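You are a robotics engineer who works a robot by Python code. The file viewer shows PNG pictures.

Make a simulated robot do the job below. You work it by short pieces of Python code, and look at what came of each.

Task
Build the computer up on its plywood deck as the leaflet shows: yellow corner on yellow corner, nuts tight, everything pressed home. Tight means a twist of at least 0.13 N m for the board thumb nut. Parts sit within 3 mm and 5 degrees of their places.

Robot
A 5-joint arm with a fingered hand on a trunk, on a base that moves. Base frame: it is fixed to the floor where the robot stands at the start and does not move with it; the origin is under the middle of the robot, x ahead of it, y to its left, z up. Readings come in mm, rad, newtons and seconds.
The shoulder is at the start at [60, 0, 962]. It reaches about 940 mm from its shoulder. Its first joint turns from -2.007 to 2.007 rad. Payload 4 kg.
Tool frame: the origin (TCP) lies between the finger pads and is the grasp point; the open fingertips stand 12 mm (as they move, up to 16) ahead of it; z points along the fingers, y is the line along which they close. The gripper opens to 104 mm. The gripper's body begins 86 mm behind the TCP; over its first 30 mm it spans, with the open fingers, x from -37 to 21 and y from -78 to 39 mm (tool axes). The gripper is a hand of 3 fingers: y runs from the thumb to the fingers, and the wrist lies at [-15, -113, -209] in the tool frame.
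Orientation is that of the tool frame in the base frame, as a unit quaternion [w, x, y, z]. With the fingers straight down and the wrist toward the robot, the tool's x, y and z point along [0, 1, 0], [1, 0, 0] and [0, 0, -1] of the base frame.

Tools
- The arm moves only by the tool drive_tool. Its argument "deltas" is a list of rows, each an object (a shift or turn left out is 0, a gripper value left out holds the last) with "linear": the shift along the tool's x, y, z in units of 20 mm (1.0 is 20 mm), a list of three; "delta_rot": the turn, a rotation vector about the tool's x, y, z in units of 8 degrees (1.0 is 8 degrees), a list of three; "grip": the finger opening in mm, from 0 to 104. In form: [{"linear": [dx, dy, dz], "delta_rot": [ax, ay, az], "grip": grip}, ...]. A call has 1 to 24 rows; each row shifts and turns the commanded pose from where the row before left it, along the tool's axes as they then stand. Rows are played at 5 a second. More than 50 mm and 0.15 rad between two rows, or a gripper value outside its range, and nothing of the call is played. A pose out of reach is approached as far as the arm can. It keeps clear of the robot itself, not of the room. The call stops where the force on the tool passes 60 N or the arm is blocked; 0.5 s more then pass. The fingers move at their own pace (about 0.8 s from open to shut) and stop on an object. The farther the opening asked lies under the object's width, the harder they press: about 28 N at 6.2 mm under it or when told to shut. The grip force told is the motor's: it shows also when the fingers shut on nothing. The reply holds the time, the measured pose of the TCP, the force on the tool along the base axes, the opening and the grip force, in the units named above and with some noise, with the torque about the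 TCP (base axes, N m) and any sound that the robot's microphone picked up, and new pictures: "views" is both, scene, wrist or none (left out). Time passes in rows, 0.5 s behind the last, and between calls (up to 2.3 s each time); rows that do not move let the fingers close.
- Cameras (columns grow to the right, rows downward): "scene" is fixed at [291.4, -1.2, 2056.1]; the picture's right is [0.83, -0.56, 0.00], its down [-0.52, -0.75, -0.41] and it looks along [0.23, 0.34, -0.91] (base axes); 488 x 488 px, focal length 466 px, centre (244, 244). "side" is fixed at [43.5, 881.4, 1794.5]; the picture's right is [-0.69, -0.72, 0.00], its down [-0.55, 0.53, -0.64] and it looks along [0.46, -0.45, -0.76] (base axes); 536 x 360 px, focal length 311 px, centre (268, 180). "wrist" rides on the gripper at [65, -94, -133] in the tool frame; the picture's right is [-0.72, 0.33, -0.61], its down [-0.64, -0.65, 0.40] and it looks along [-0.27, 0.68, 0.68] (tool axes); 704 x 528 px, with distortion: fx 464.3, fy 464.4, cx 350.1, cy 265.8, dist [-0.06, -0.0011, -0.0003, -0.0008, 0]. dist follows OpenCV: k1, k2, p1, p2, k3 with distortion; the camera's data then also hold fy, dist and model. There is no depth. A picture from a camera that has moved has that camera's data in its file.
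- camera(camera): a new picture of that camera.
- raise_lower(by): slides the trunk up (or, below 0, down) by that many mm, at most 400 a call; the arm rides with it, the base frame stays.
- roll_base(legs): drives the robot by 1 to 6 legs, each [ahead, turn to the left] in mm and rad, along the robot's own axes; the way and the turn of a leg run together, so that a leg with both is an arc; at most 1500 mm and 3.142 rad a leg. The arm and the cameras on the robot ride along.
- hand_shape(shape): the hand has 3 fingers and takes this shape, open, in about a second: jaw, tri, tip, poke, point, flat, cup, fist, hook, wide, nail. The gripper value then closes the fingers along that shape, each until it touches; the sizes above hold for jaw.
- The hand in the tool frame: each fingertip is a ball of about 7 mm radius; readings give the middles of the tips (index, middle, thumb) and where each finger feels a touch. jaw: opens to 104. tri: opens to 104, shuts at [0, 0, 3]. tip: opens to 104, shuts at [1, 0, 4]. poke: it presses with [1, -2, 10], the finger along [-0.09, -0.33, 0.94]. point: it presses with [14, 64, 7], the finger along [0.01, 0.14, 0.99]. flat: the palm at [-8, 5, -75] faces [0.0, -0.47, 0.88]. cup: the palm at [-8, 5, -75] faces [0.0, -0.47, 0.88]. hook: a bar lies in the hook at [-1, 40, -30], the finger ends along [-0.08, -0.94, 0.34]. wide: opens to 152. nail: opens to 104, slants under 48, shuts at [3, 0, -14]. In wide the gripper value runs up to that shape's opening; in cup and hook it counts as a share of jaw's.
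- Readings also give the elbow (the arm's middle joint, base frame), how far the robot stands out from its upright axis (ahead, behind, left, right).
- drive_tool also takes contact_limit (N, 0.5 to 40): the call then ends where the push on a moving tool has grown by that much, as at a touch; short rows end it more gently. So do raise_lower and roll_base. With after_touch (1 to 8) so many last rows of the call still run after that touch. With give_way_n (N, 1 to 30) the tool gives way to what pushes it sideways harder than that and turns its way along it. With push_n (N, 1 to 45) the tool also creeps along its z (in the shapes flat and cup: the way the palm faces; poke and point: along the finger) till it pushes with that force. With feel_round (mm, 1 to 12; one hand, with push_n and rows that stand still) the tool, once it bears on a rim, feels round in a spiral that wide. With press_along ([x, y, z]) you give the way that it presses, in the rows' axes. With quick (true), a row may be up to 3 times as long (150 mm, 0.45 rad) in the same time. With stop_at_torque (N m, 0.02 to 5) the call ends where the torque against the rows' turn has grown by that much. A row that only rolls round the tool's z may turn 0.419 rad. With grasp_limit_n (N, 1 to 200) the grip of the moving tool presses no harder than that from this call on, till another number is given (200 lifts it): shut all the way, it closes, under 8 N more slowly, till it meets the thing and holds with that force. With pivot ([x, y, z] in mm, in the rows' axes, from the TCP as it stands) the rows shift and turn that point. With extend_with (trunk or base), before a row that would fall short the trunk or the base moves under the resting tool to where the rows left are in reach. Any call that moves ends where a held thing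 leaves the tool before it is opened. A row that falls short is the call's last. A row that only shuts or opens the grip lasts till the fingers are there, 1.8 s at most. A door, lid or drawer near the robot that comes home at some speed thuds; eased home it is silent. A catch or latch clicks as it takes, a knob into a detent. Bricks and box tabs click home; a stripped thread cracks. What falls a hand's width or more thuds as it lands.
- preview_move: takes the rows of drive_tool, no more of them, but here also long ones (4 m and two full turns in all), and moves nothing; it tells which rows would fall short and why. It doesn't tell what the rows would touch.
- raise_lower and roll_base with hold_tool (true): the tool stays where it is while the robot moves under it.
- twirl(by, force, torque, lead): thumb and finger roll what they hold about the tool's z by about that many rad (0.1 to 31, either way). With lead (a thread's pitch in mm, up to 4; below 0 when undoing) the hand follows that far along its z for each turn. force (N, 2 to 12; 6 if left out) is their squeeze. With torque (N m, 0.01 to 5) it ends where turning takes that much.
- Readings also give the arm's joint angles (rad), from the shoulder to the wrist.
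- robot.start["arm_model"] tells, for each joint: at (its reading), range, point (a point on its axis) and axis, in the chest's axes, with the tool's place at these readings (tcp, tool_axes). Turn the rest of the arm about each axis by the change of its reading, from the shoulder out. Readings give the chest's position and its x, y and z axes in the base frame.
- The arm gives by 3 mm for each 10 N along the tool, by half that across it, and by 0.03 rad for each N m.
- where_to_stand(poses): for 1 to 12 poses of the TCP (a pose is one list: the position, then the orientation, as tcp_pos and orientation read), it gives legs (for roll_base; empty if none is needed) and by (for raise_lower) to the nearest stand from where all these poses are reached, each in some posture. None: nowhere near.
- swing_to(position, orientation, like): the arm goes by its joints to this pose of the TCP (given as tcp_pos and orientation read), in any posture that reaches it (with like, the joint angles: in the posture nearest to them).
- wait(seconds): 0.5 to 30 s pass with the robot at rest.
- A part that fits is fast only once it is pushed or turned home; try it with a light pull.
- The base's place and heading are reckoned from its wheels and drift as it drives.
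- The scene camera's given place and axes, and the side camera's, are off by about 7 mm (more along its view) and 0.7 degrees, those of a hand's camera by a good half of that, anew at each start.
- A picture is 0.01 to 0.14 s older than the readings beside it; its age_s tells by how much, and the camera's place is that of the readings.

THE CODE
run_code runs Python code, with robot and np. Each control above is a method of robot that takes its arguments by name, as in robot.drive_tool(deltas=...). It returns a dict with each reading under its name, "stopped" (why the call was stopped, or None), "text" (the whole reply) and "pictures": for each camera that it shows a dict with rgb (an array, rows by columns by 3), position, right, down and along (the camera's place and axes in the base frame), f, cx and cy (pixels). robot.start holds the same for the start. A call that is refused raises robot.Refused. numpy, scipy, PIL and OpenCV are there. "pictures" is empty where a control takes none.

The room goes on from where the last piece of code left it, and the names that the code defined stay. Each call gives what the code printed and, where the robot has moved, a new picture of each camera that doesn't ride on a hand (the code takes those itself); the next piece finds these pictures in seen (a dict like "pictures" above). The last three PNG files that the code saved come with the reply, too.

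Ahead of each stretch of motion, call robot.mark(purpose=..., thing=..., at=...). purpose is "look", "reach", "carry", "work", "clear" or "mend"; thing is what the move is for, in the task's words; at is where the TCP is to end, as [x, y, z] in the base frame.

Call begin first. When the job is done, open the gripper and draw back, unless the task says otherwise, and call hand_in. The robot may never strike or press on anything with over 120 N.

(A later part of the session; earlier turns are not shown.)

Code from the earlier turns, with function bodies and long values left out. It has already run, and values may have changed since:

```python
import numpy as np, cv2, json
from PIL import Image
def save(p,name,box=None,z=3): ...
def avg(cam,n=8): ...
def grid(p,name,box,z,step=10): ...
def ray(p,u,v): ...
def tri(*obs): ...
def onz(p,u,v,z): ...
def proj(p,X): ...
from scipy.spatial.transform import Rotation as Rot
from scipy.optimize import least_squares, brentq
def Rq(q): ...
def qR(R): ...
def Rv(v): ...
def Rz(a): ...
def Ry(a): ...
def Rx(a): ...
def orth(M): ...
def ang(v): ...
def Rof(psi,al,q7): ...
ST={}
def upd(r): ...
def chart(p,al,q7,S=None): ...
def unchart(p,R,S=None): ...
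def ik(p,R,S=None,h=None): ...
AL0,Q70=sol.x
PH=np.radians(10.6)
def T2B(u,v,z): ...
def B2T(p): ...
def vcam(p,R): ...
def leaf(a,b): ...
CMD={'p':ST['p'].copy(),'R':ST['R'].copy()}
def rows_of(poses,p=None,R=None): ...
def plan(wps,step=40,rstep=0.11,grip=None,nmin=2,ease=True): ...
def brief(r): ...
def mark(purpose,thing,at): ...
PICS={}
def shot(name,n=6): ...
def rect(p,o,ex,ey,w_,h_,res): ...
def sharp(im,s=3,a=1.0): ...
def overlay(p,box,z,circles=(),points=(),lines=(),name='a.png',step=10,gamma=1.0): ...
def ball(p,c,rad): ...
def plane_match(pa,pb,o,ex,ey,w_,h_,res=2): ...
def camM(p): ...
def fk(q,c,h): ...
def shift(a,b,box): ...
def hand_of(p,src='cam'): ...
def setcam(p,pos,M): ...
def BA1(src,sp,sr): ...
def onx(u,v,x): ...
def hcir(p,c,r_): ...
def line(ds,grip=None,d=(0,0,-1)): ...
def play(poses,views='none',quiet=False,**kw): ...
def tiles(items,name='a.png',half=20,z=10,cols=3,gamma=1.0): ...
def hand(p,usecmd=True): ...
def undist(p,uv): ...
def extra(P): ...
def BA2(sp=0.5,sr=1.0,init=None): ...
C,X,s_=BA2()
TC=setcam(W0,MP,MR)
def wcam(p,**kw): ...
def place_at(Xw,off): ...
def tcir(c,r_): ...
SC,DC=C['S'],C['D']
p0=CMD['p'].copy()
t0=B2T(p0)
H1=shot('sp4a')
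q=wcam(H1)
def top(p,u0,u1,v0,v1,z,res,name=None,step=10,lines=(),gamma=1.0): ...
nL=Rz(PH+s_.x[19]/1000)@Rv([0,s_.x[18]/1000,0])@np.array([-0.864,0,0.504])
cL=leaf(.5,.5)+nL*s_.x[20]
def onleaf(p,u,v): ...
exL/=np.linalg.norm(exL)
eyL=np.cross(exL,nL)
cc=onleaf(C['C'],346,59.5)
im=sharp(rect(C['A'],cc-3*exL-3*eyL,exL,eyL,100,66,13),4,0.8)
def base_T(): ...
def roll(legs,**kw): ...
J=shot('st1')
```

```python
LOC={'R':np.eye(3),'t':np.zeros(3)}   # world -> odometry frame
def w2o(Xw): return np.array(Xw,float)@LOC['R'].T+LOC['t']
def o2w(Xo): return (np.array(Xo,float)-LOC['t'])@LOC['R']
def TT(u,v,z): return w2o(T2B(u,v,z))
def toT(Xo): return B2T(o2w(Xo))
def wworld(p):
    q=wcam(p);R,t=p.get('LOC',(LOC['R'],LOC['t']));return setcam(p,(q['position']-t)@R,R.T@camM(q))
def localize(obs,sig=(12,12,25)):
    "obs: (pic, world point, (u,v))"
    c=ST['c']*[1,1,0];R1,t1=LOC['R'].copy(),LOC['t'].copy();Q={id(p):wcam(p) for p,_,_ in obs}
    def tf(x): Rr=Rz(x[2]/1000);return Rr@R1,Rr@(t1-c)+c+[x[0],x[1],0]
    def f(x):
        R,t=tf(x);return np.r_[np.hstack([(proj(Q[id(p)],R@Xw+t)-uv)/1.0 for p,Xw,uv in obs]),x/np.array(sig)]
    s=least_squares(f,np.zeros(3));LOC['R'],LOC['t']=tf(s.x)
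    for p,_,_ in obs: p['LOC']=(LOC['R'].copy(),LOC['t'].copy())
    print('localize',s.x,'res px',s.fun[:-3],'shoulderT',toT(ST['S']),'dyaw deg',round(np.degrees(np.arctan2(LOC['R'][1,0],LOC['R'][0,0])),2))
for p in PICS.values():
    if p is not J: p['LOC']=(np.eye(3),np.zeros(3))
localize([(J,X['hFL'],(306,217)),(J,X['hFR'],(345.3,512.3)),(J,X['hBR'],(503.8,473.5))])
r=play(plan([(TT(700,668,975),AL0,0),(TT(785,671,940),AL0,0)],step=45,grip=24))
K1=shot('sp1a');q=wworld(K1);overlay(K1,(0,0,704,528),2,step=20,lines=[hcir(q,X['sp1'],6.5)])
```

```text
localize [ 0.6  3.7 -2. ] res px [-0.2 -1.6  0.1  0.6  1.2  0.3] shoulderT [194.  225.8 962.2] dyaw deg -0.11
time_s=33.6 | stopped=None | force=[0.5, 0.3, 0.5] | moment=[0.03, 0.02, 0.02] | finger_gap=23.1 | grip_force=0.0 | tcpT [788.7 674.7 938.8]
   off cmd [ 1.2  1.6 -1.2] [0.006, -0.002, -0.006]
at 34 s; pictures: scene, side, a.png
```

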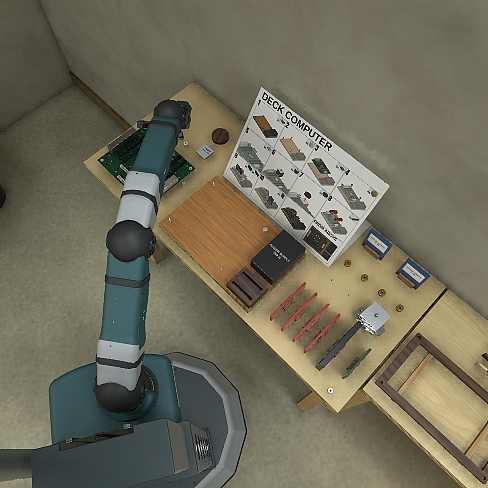

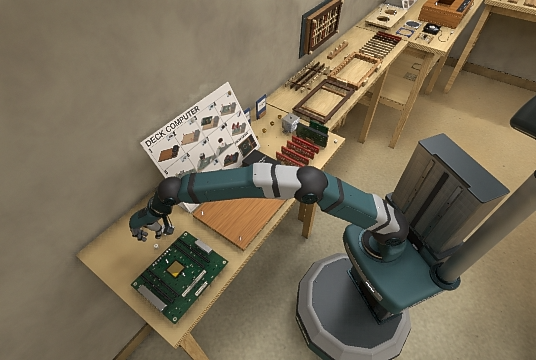

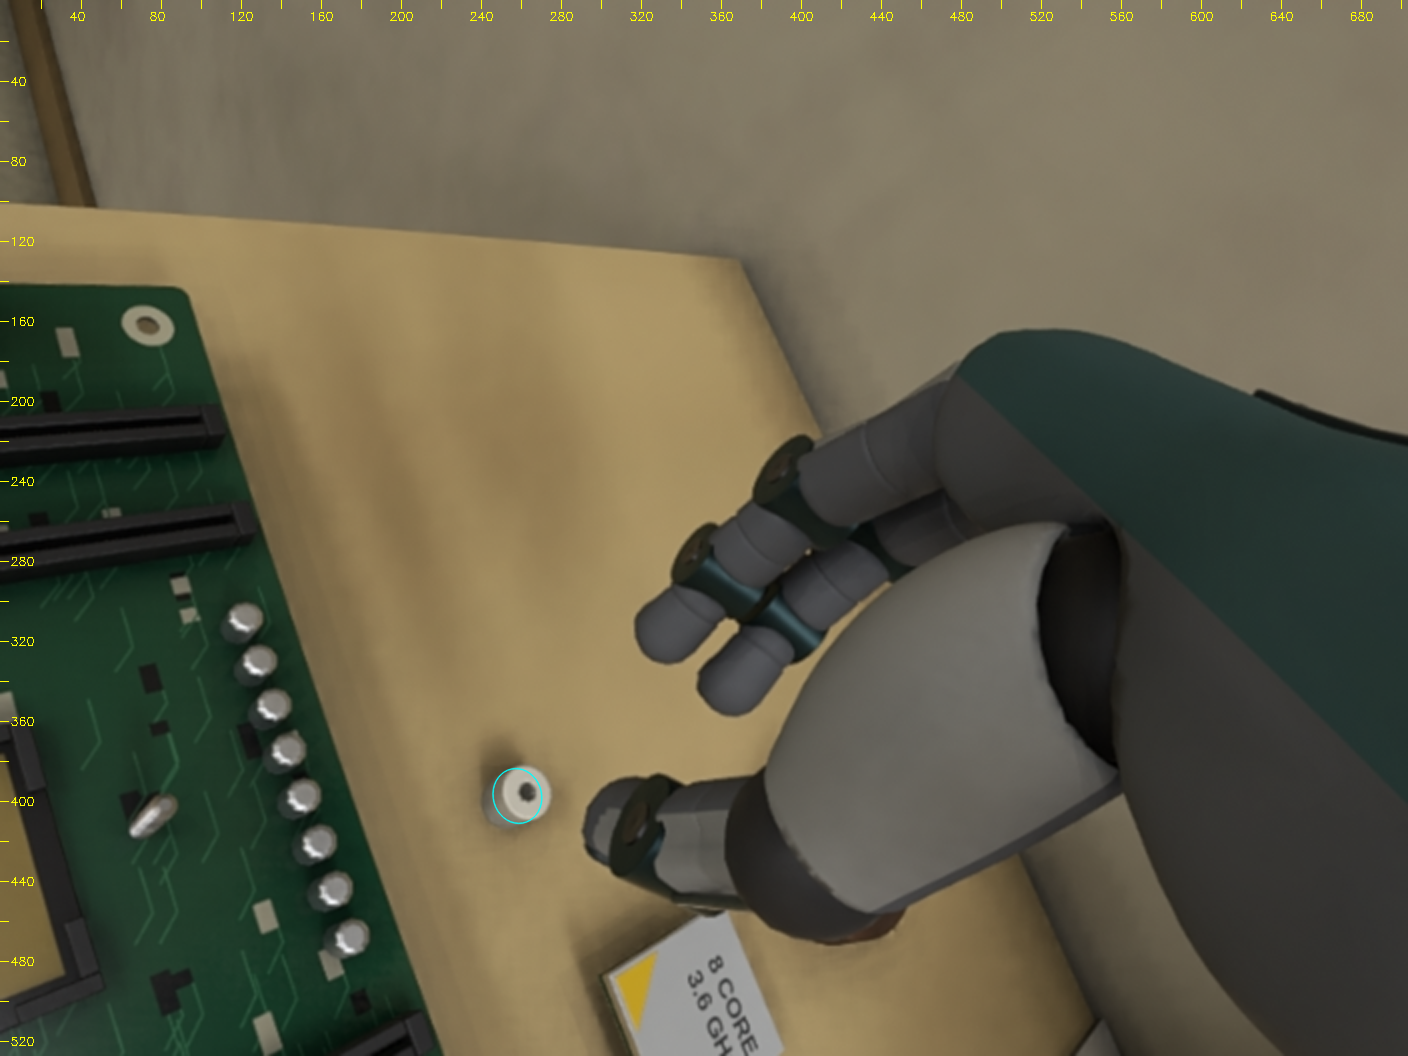

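```python
def blob(p,uv,rad=16,thr=None):
    "centre of the bright disc near uv (ellipse fit)"
    x0,y0=int(uv[0])-rad-6,int(uv[1])-rad-6;im=p['rgb'][y0:y0+2*rad+13,x0:x0+2*rad+13,2].astype(np.float32)
    Z=6;im=cv2.resize(im,None,fx=Z,fy=Z,interpolation=cv2.INTER_CUBIC);t=thr or (np.percentile(im,95)+np.median(im))/2+8
    cs,_=cv2.findContours((im>t).astype(np.uint8),cv2.RETR_EXTERNAL,cv2.CHAIN_APPROX_NONE);c=max(cs,key=cv2.contourArea);e=cv2.fitEllipse(c)
    return ((e[0][0]+0.5)/Z-0.5+x0,(e[0][1]+0.5)/Z-0.5+y0),(e[1][0]/Z,e[1][1]/Z)
def bias(p):
    "where the hand truly stands against its command"
    return hand(p,usecmd=False)[0]-p['cp']
uv,ax_=blob(K1,(262.8,395.8));print(uv,ax_,bias(K1))
S1=onz(wcam(K1),*uv,872);print(toT(S1))
def pick_spacer(Xo):
    t=place_at(Xo,[0,1.2,0]);P=plan([(t*[1,1,0]+[0,0,900],AL0,0),(t*[1,1,0]+[0,0,877],AL0,0)],step=22,grip=22)
    play(P,quiet=True)
    r=play(line([2,1,1,1,1,1,1,1]),contact_limit=2.5)
    return r
r=pick_spacer(S1-0.5*bias(K1)*[1,1,0])
K2=shot('sp1b');overlay(K2,(270,290,400,420),6,gamma=0.8);uv,_=blob(K2,(338,362),20);print(uv,onz(TC,*uv,0),hand(K2)[0])
```

```text
(262.7278010050456, 396.1697947184245) (23.28882090250651, 26.50610097249349) [ 0.9  0.5 -1.8]
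[789.1 671.  872. ]
time_s=36.3 | stopped=stopped in row 5: the force on the tool changed by as much as was asked; the commanded pose now lies on the row's line, as far along as the tool got | force=[0.0, 0.2, 0.0] | moment=[0.0, 0.0, -0.01] | finger_gap=21.4 | grip_force=0.0 | tcpT [791.4 672.6 871.5]
   > touch: [-, -, [3.2, -23.5, 11.6]]
   > stopped in row 5: the force on the tool changed by as much as was asked; the commanded pose now lies on the row's line, as far along as the tool got
   off cmd [1.5 0.4 0. ] [0.006, -0.002, -0.003]
(340.3622360229492, 360.36732991536456) [0.1 0.2 0. ] [653.1 806.5 871.3]
at 36 s; pictures: scene, side, a.png
```

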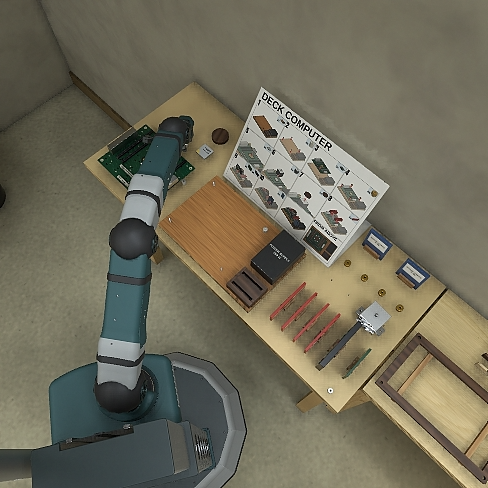

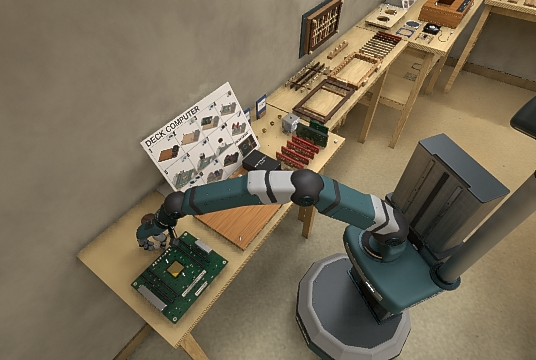

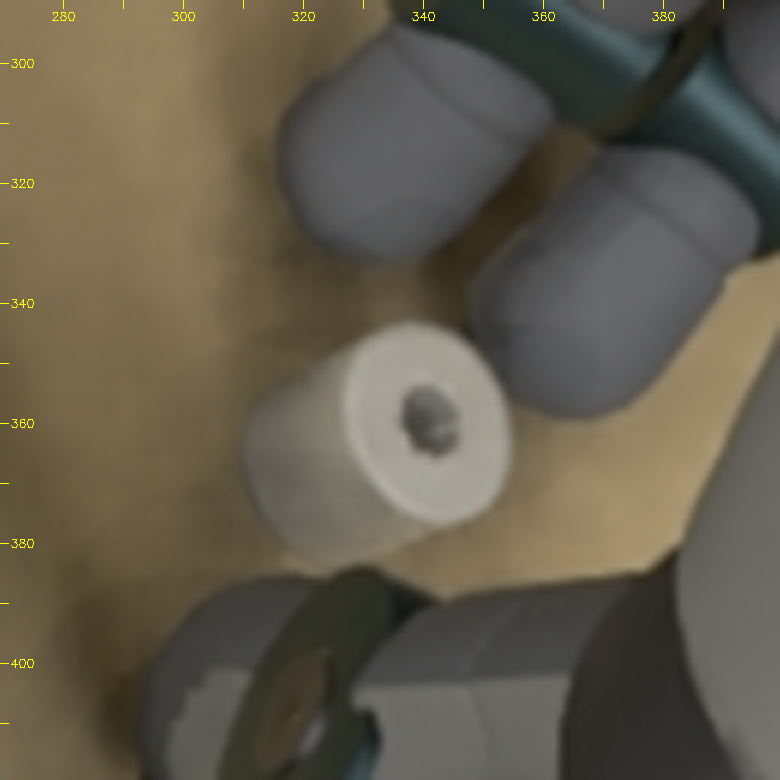

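```python
P=line([0.5],d=(0,0,1));P+=[(P[0][0],P[0][1],0)]*2
r=play(P,grasp_limit_n=10)
mark('carry','spacer',w2o(X['sBLbot'])+[0,0,12])
t0=toT(CMD['p']);off=np.array([-0.8,2.5,12])
tgt=place_at(w2o(X['sBLtop'])+[0,0,22],off)
r=play(plan([(TT(t0[0],t0[1],905),AL0,0),(TT(775,630,940),AL0,0),(tgt,AL0,0)],step=35))
K3=shot('sBLa');q=wworld(K3)
overlay(K3,(250,320,370,410),10,lines=[tcir([-1,2.9,0],6.5),tcir([-1,2.9,0],2.25),tcir([-1,2.9,12],6.5),hcir(q,X['sBLtop'],2),hcir(q,X['sBLbot'],2)],gamma=0.8,step=5)
overlay(K3,(0,0,704,528),2,step=20,name='b.png')
```

```text
time_s=37.7 | stopped=None | force=[0.2, 0.9, 0.3] | moment=[-0.03, 0.01, 0.01] | finger_gap=1.0 | grip_force=7.4 | tcpT [791.4 672.6 871.4]
   > mean force: [-0.13, -0.13, 0.92]
   > touch: [[4.0, 4.1, 2.6], [-5.8, 5.9, 3.6], [-0.4, -5.6, 2.8]]
   off cmd [ 1.5  0.4 -0.6] [0.006, -0.002, -0.003]
time_s=39.8 | stopped=None | force=[-0.5, -0.2, -0.8] | moment=[0.0, -0.01, 0.01] | finger_gap=0.0 | grip_force=10.1 | tcpT [742.7 499.3 936.9]
   > touch: [[4.6, 2.5, 3.1], [-6.3, 5.8, 3.7], [-0.2, -4.5, 3.4]]
   off cmd [ 1.2  1.7 -0. ] [-0.001, 0.003, 0.002]
at 40 s; pictures: scene, side, a.png, b.png
```

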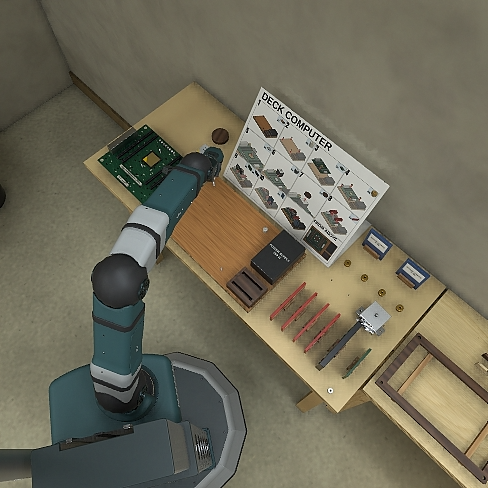

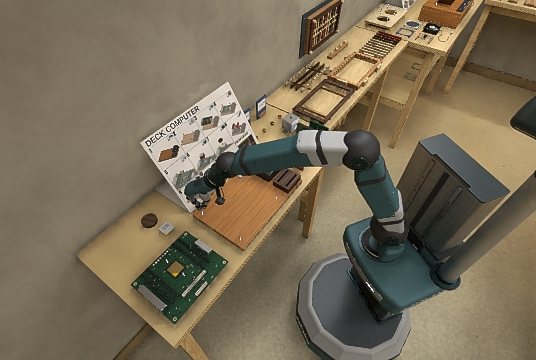

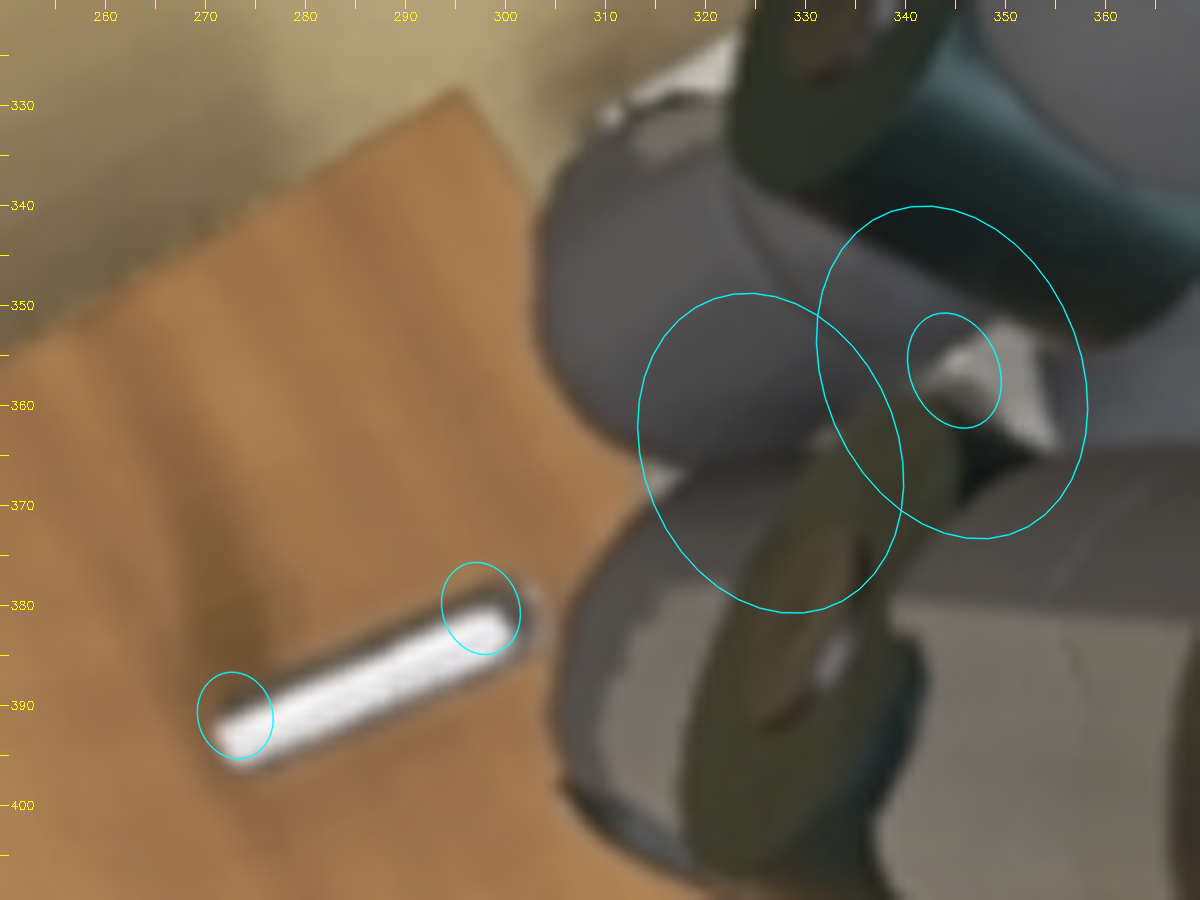

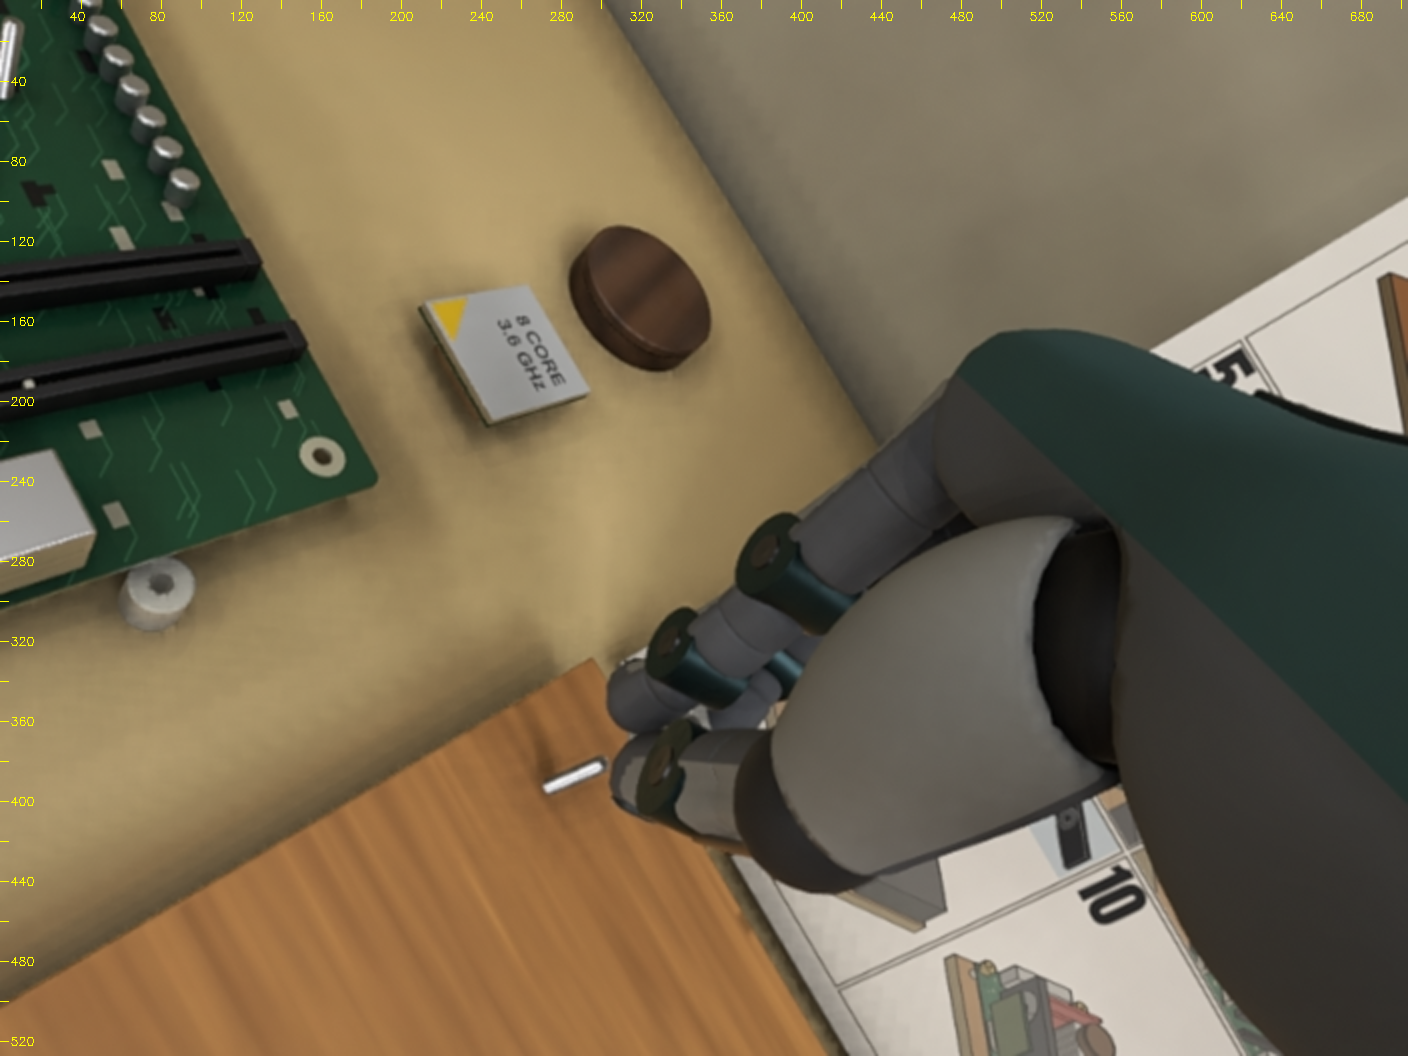

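```python
a=onz(wcam(K3),299.5,381.7,902.9);b=onz(wcam(K3),274.3,392.3,881.5);print(toT(a),toT(b),bias(K3))
off=onz(TC,344.7,362.3,0);print(off)
hp,hR=hand(K3);dd=(a+b)/2-(hp+hR@(off+[0,0,12]));print(dd)
tgt=CMD['p']+dd*[1,1,0]-[0,0,hp[2]-921]
r=play(plan([(tgt,AL0,0)],step=15))
K4=shot('sBLb');q=wcam(K4)
overlay(K4,(270,330,370,410),10,lines=[tcir(off,6.5),tcir(off,2.25),tcir(off+[0,0,12],6.5),tcir(off+[0,0,39.5],2),tcir(off+[0,0,30],2)],gamma=0.8,step=5);print(hand(K4)[0])
```

```text
[742.4 494.8 902.9] [742.2 494.9 881.5] [-0.1  1.5  0.1]
[-1.9  0.7  0. ]
[  1.4   0.1 -32.8]
time_s=40.6 | stopped=None | force=[-0.3, -0.2, 0.4] | moment=[-0.01, 0.01, 0.01] | finger_gap=0.0 | grip_force=10.1 | tcpT [745.4 499.4 921.3]
   > touch: [[4.0, 1.9, 3.1], [-5.8, 6.1, 4.1], [-0.6, -4.0, 3.3]]
   off cmd [2.4 2.2 0.4] [-0.003, -0.001, 0.003]
[639.7 627.  920.9]
at 41 s; pictures: scene, side, a.png
```

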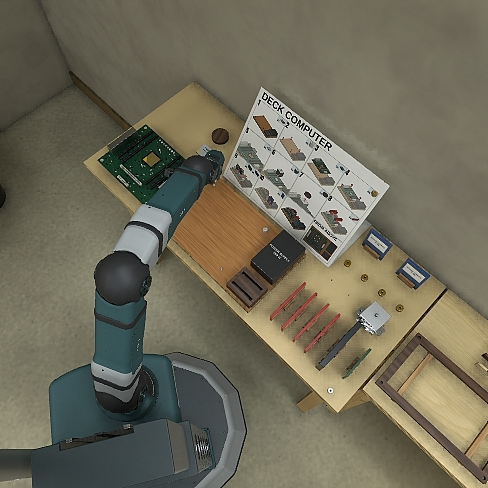

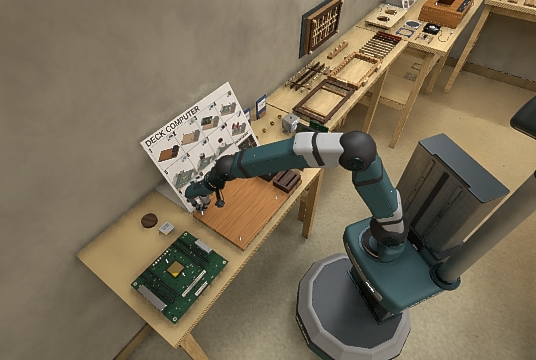

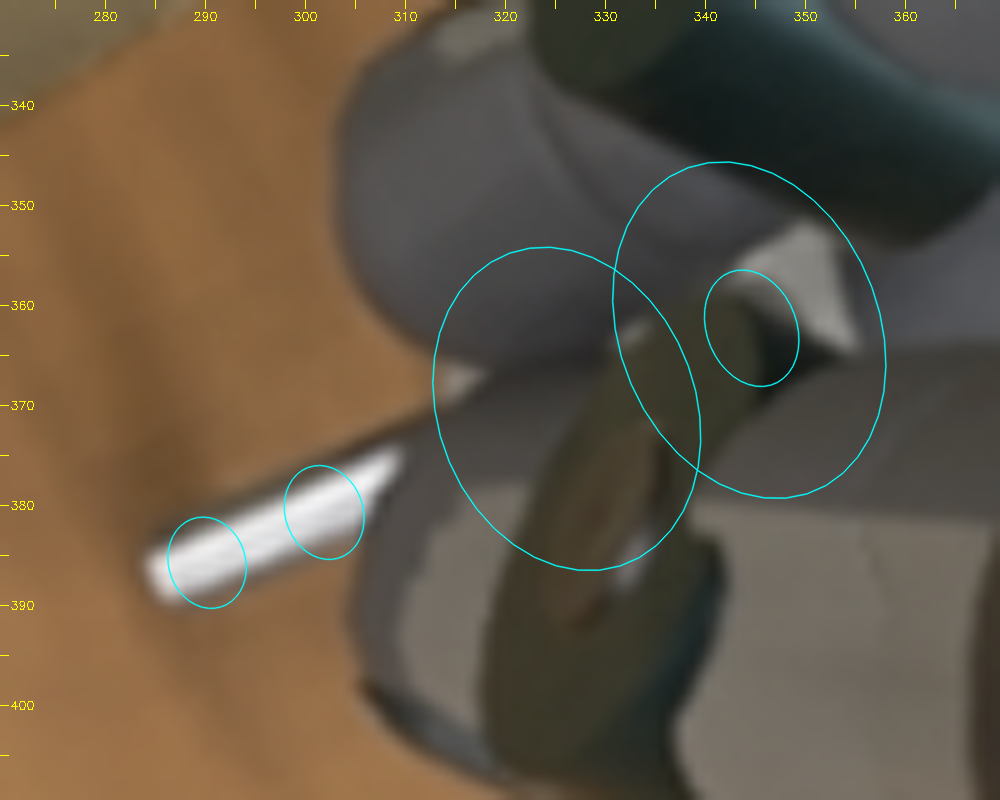

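```python
hp,hR=hand(K4);sb=onz(TC,287.7,385.2,hp[2]-881.5);print(sb-off)
dd=hR@((sb-off)*[1,1,0])*0.8
p1=CMD['p']+dd+[0,0,-2];P=[(p1,CMD['R'],None)]
for s in [1.5,1.5,1.5,1.5,2,3,4,4,3,1.5,1,1,1,1,1,1]: p1=p1-[0,0,s];P.append((p1,CMD['R'],None))
r=play(P,contact_limit=4)
K5=shot('sBLc');overlay(K5,(270,320,380,410),6,gamma=0.8,step=5);print(hand(K5)[0])
```

```text
[ 1.2 -0.6 39.4]
time_s=44.6 | stopped=stopped in row 17: the force on the tool changed by as much as was asked; the commanded pose now lies on the row's line, as far along as the tool got | force=[-1.3, 0.4, 1.5] | moment=[-0.03, -0.04, 0.01] | finger_gap=0.0 | grip_force=10.1 | tcpT [743.8 500.2 893.9]
   > touch: [[3.6, 1.7, 3.3], [-6.0, 5.7, 4.1], [-0.6, -4.1, 2.6]]
   > stopped in row 17: the force on the tool changed by as much as was asked; the commanded pose now lies on the row's line, as far along as the tool got
   off cmd [1.6 2.2 0. ] [-0.004, 0.002, 0.001]
[638.1 627.4 893.8]
at 45 s; pictures: scene, side, a.png
```

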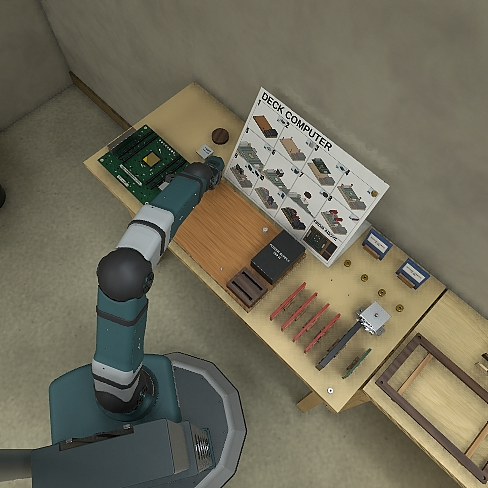

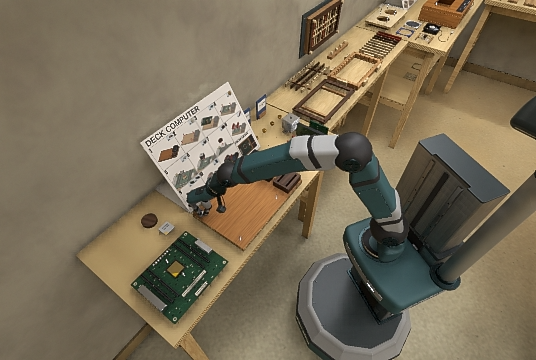

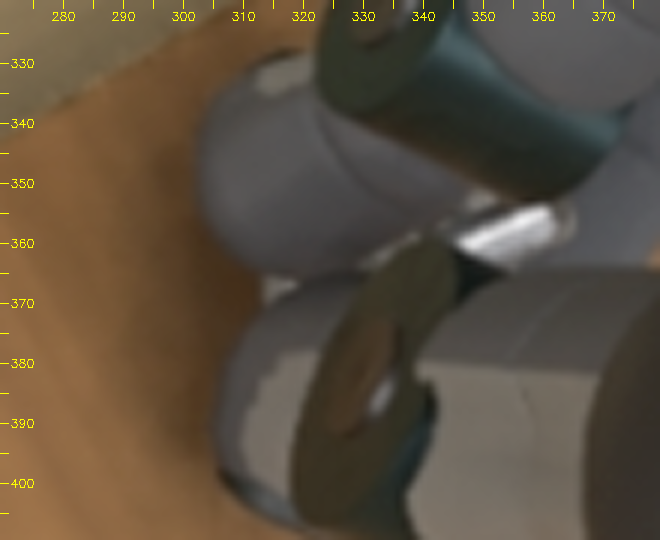

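```python
mark('clear','spacer',CMD['p']+[0,0,50])
CMD['p']=CMD['p']+[1.2,1.6,0]
q=wcam(K3);S2=onz(q,80.3,291.7,872);print('sp2',toT(S2),'edge',toT(onz(q,60,284,884)),toT(onz(q,150,255,884)),'hBR',toT(onz(q,161,227.5,884)))
play([(CMD['p'].copy(),CMD['R'],22)],quiet=True)
t0=toT(CMD['p'])
play(plan([(TT(t0[0],t0[1],925),AL0,0),(TT(715,510,955),AL0,0)],step=30),quiet=True)
r=upd(robot.hand_shape(shape='tip'));brief(r);print(r['fingertips'])
def Rlean(yaw,th,pitch=0):
    "fingers down, closing line at yaw (odometry frame), leaned by th about the closing line (th>0: fingers point to the left of it)"
    return Rz(yaw)@Rof(0,AL0,0)@Ry(th)@Rx(pitch)
def yawT(a): return np.radians(a)+PH+np.arctan2(LOC['R'][1,0],LOC['R'][0,0])
def solve_lean(Xo,yaw,off=(0,0,0),pitch=0):
    def g(th):
        R=Rlean(yaw,th,pitch);return unchart(Xo-R@np.array(off,float),R)[2]
    th=brentq(g,-1.45,1.45);R=Rlean(yaw,th,pitch);p=Xo-R@np.array(off,float);al,q7,_,psi=unchart(p,R)
    return p,R,al,q7,th
for g in(-5,0,5,10):
    p,R,al,q7,th=solve_lean(S2-[0,0,4],yawT(g),(1,0,4));print(g,np.degrees(th).round(1),toT(p),B2T(R[:,2]).round(2).tolist(),np.round(ik(p,R),2).tolist())
overlay(shot('tipopen'),(0,0,704,528),1.5,step=20)
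```

```text
sp2 [692.5 574.  872. ] edge [683.2 576.2 884. ] [721.4 575.6 884. ] hBR [732.6 586.3 884. ]
time_s=47.3 | stopped=stopped in row 2: the held thing left the tool; the commanded pose is now the measured one | force=[0.3, -0.6, 0.1] | moment=[0.01, 0.0, -0.01] | finger_gap=22.9 | grip_force=0.0 | tcpT [743.5 499.6 900.6]
   > stopped in row 2: the held thing left the tool; the commanded pose is now the measured one
   off cmd [0. 0. 0.] [0.0, 0.0, 0.0]
time_s=48.2 | stopped=None | force=[-0.7, 0.0, 0.0] | moment=[-0.01, -0.01, -0.02] | finger_gap=92.5 | grip_force=0.1 | tcpT [743.9 499.5 901.5]
[[0.4, 57.8, 3.9], [-9.9, -2.8, -44.8], [-0.4, -58.4, 1.3]]
-5 33.6 [692.2 571.  870.8] [0.05, 0.55, -0.83] [0.46, 0.38, 1.98, -0.06, 0.83, -0.0]
0 27.5 [692.5 571.3 871.1] [0.0, 0.46, -0.89] [0.46, 0.39, 1.92, 0.05, 0.71, -0.0]
5 22.2 [692.7 571.6 871.3] [-0.03, 0.38, -0.93] [0.45, 0.4, 1.87, 0.13, 0.6, -0.0]
10 17.7 [692.8 571.9 871.5] [-0.05, 0.3, -0.95] [0.45, 0.41, 1.83, 0.19, 0.49, -0.0]
at 48 s; pictures: scene, side, a.png
```

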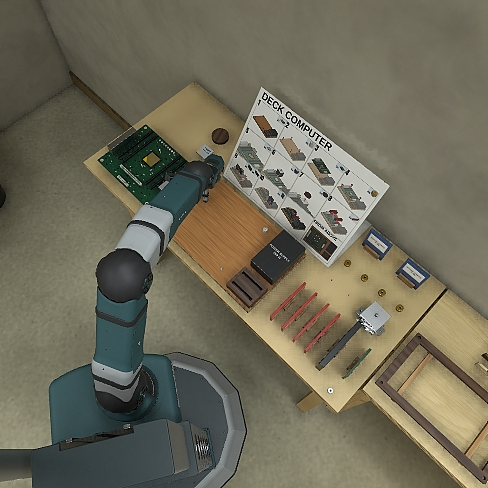

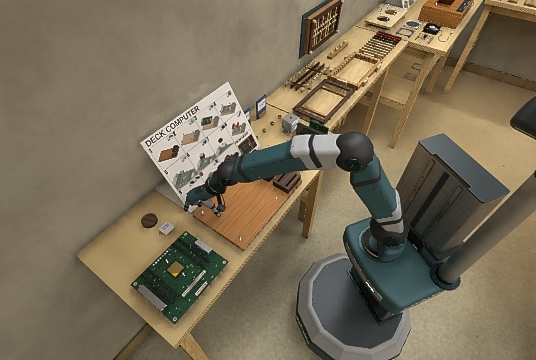

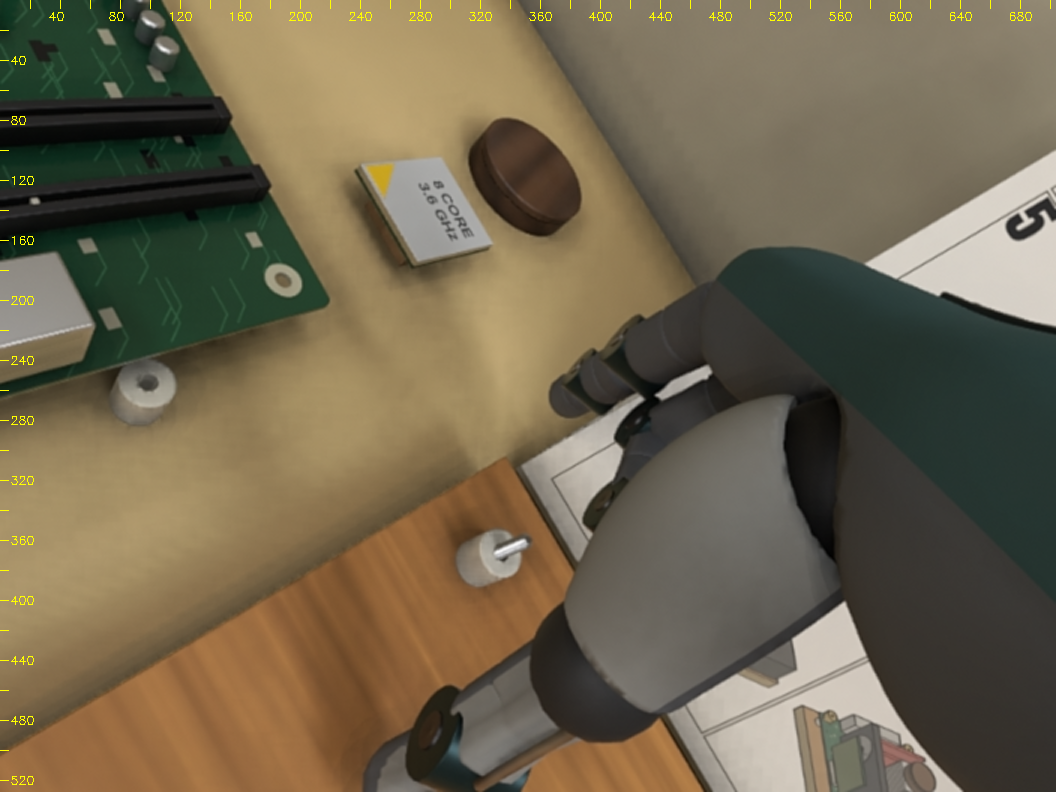

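```python
class Stop(Exception): pass
def go(wps,**kw):
    k2={k:kw.pop(k) for k in list(kw) if k in('quiet','grasp_limit_n','views')}
    r=play(plan(wps,**kw),**k2)
    if r['stopped']: raise Stop(r['stopped'])
    return r
mark('reach','spacer',S2)
p,R,al,q7,th=solve_lean(S2-[0,0,4],yawT(-4),(0.5,0,3.5));print(np.degrees(th))
t0=toT(CMD['p']);hov=p-R[:,2]*32
r=go([(TT(t0[0]-2,t0[1],925),AL0,0),(TT(715,520,935),(AL0+al)/2,q7/2),(hov,al,q7)],step=25,rstep=0.1,grip=22);print(r['fingertips'])
M1=shot('sp2a');q=wcam(M1)
overlay(M1,(0,0,704,528),2,step=20,lines=[hcir(q,S2,6.5)],name='a.png')
overlay(M1,(240,260,420,450),6,lines=[hcir(q,S2,6.5),ball(TC,np.array(r['fingertips'][0]),7),ball(TC,np.array(r['fingertips'][2]),7)],name='b.png',gamma=0.8)
```

```text
32.32675956560023
time_s=51.0 | stopped=None | force=[-0.4, -0.2, 0.0] | moment=[0.0, -0.03, 0.02] | finger_gap=23.4 | grip_force=0.1 | tcpT [691.7 557.6 897.6]
   off cmd [-1.5  0.1 -0.1] [-0.0, -0.002, 0.002]
[[-0.6, 17.9, 3.3], [-8.9, -4.3, -46.9], [0.2, -18.8, 2.9]]
at 51 s; pictures: scene, side, a.png, b.png
```

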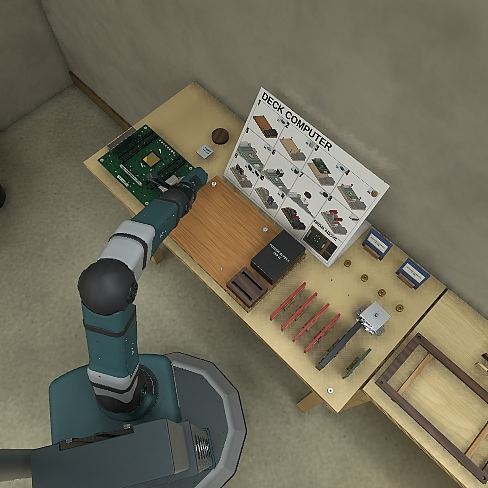

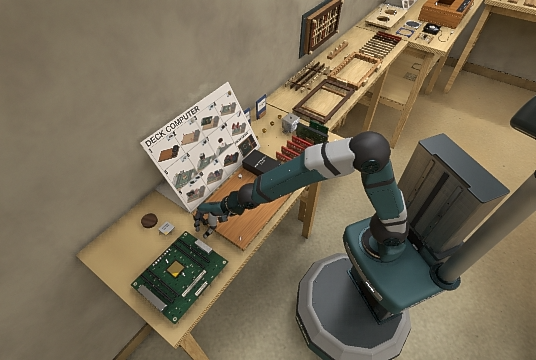

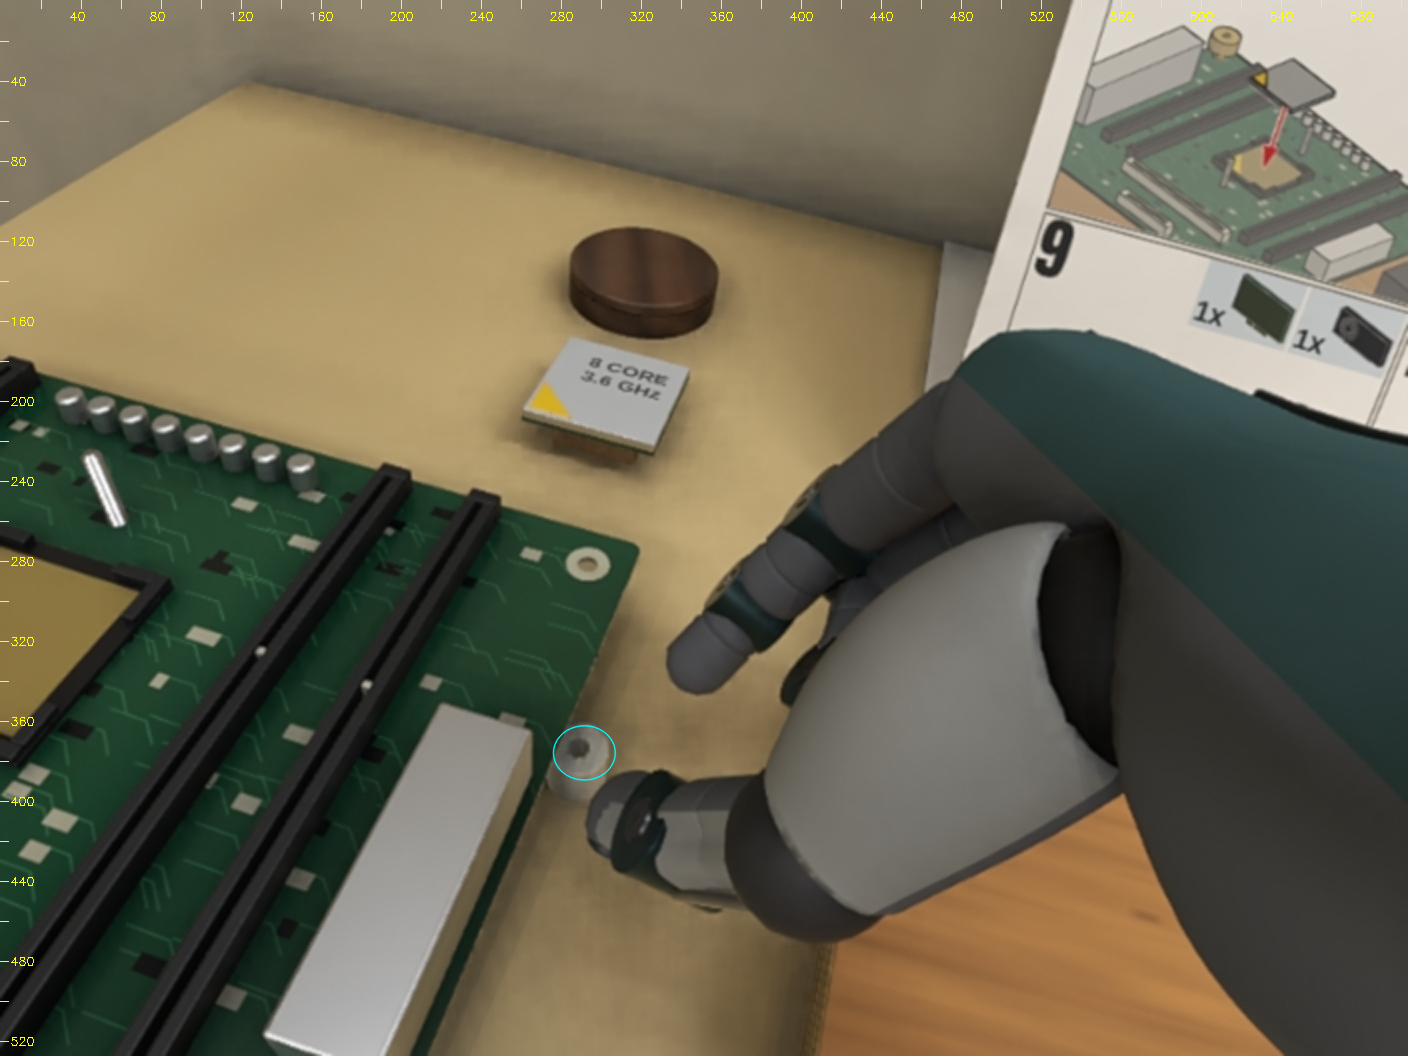

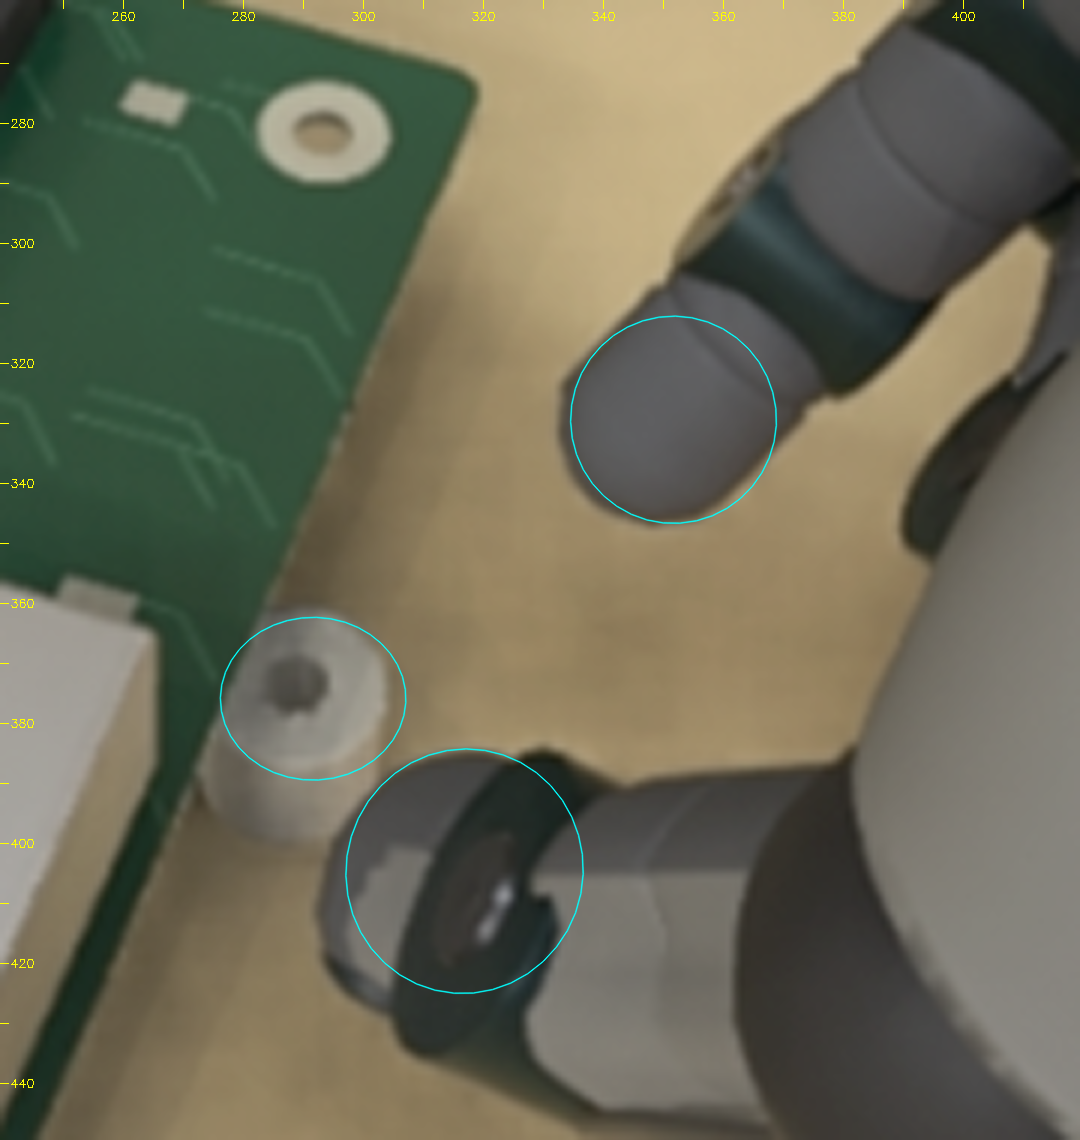

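```python
q=wcam(M1);S2b=onz(q,288.7,373.8,872);print(toT(S2b),'edge',toT(onz(q,297,329,884)),toT(onz(q,272,390,884)),bias(M1))
k3=wcam(K3);print('board z',toT(tri((q,293.3,281.5),(k3,161,227.5))[0]),'spacer',toT(tri((q,288.7,373.8),(k3,80.3,291.7))[0]))
S2b=S2b-bias(M1)*[1,1,0]+w2o(T2B(0,-0.6,0))-w2o([0,0,0])
p,R,al,q7,th=solve_lean(S2b*[1,1,0]+[0,0,868.5],yawT(-4),(0,0,3.3))
P=[(p-R[:,2]*s,R,21) for s in (27,22,17,13,10,7.5,5.5,4,2.5,1.2,0)]+[(p-[0,0,s],R,21) for s in (0.8,1.6,2.4)]
r=play(P,contact_limit=2)
M2=shot('sp2b');overlay(M2,(260,280,400,430),7,gamma=0.8);print(toT(hand(M2)[0]),toT(p))
```

```text
[692.9 575.5 872. ] edge [707.7 577.5 884. ] [677.4 577.4 884. ] [-1.5  0.3 -1.1]
board z [734.3 587.7 881.6] spacer [693.5 575.2 870.1]
time_s=54.1 | stopped=stopped in row 13: the force on the tool changed by as much as was asked; the commanded pose now lies on the row's line, as far along as the tool got | force=[-0.4, 0.3, -0.3] | moment=[0.0, -0.01, -0.01] | finger_gap=22.9 | grip_force=0.1 | tcpT [694.  575.1 873.1]
   > stopped in row 13: the force on the tool changed by as much as was asked; the commanded pose now lies on the row's line, as far along as the tool got
   off cmd [-2.2 -0.4  0. ] [-0.001, -0.001, 0.001]
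[692.8 572.4 872.8] [694.2 572.6 871.3]
at 54 s; pictures: scene, side, a.png
```

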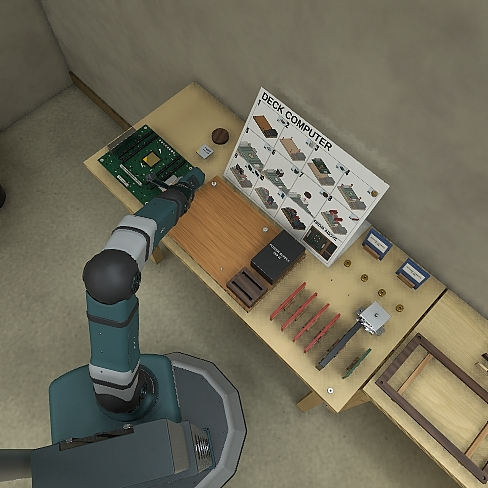

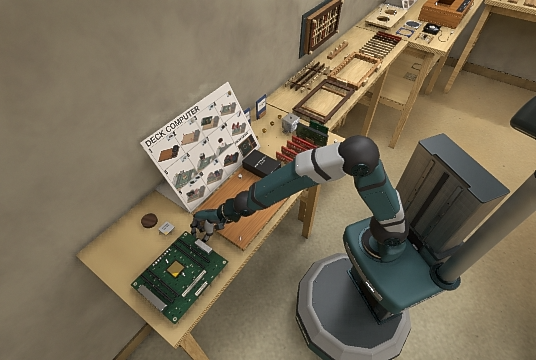

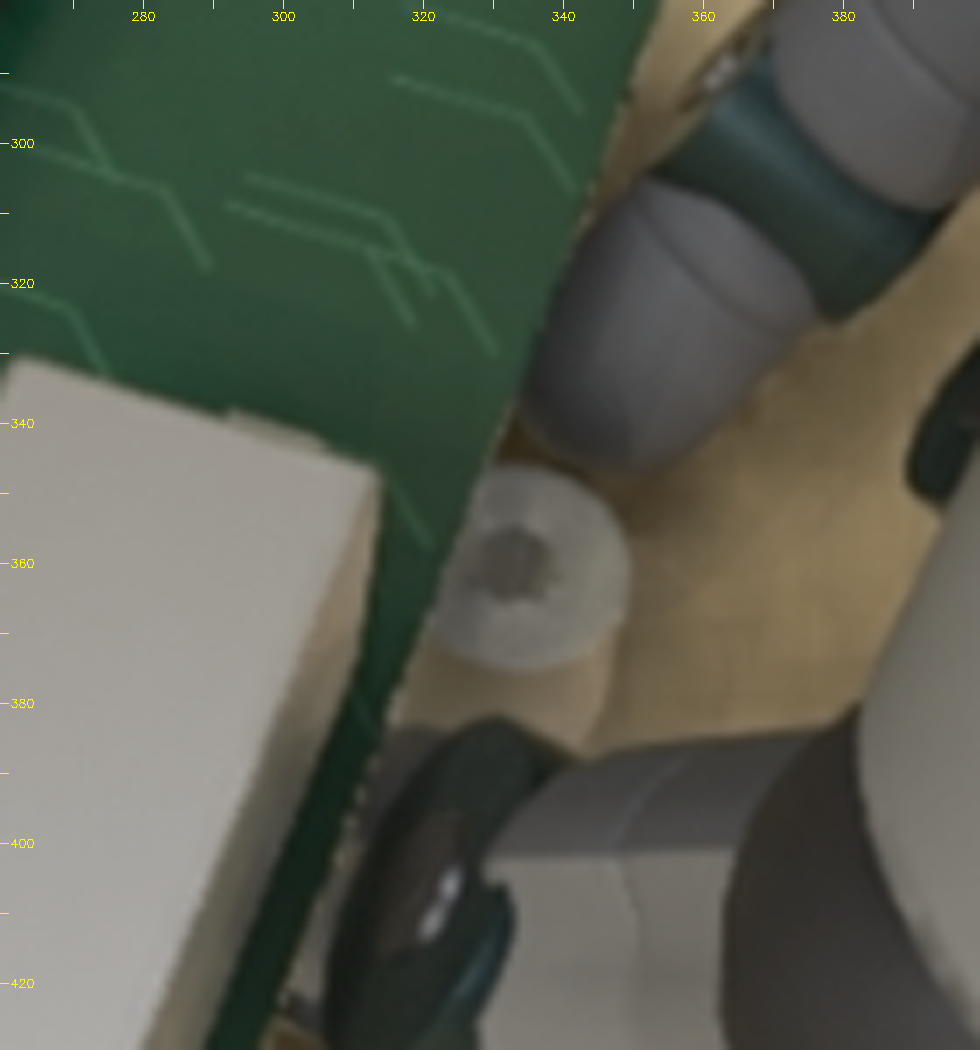

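```python
q=wcam(M2,usecmd=False);hp,hR=hand(M2,usecmd=False)
for z in (871,872):
    s2=onz(q,333.3,360.3,z);print(toT(s2),'in tool at z 868.5:',((s2*[1,1,0]+[0,0,868.5])-hp)@hR)
print('tips',[toT(hp+hR@np.array(t)) for t in ([-0.3,17.9,3.5],[0,-18.8,2.9],[0,10,3.5],[0,-10,2.9])],ST['r']['fingertips'])
print('edge',toT(onz(q,345,303,884)),toT(onz(q,300,421,884)))
```

```text
[692.6 575.1 871. ] in tool at z 868.5: [0.1 0.2 5. ]
[691.9 575.  872. ] in tool at z 868.5: [ 0.  -0.4  4.9]
tips [array([710.1, 572.7, 869.6]), array([673.5, 575.1, 870.2]), array([702.3, 573.5, 869.7]), array([682.3, 574.5, 870.2])] [[1.2, 17.3, 4.0], [-8.9, -4.3, -46.9], [0.2, -18.8, 2.9]]
edge [710.5 577.2 884. ] [659.5 577.5 884. ]
at 54 s; pictures: none, as the robot has not moved
```

```python
p1=CMD['p']+(w2o(T2B(0,0.5,-0.8))-w2o([0,0,0]))
r=play([(p1,CMD['R'],None),(p1,CMD['R'],0),(p1,CMD['R'],0),(p1,CMD['R'],0)],grasp_limit_n=6);print(r['fingertips'])
M3=shot('sp2c');overlay(M3,(260,280,400,430),7,gamma=0.8)
```

```text
time_s=56.1 | stopped=None | force=[-0.6, 0.3, 1.7] | moment=[0.02, 0.02, 0.0] | finger_gap=10.8 | grip_force=3.2 | tcpT [696.8 576.1 872.3]
   > mean force: [-0.15, -0.19, 0.98]
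   > touch: [[0.7, 5.0, 3.5], -, [-0.3, -10.2, 3.5]]
   off cmd [ 0.4  0.5 -0. ] [-0.001, -0.001, 0.001]
[[0.8, 10.6, 4.0], [-8.7, -2.7, -55.0], [0.9, -12.7, 3.4]]
at 56 s; pictures: scene, side, a.png
```

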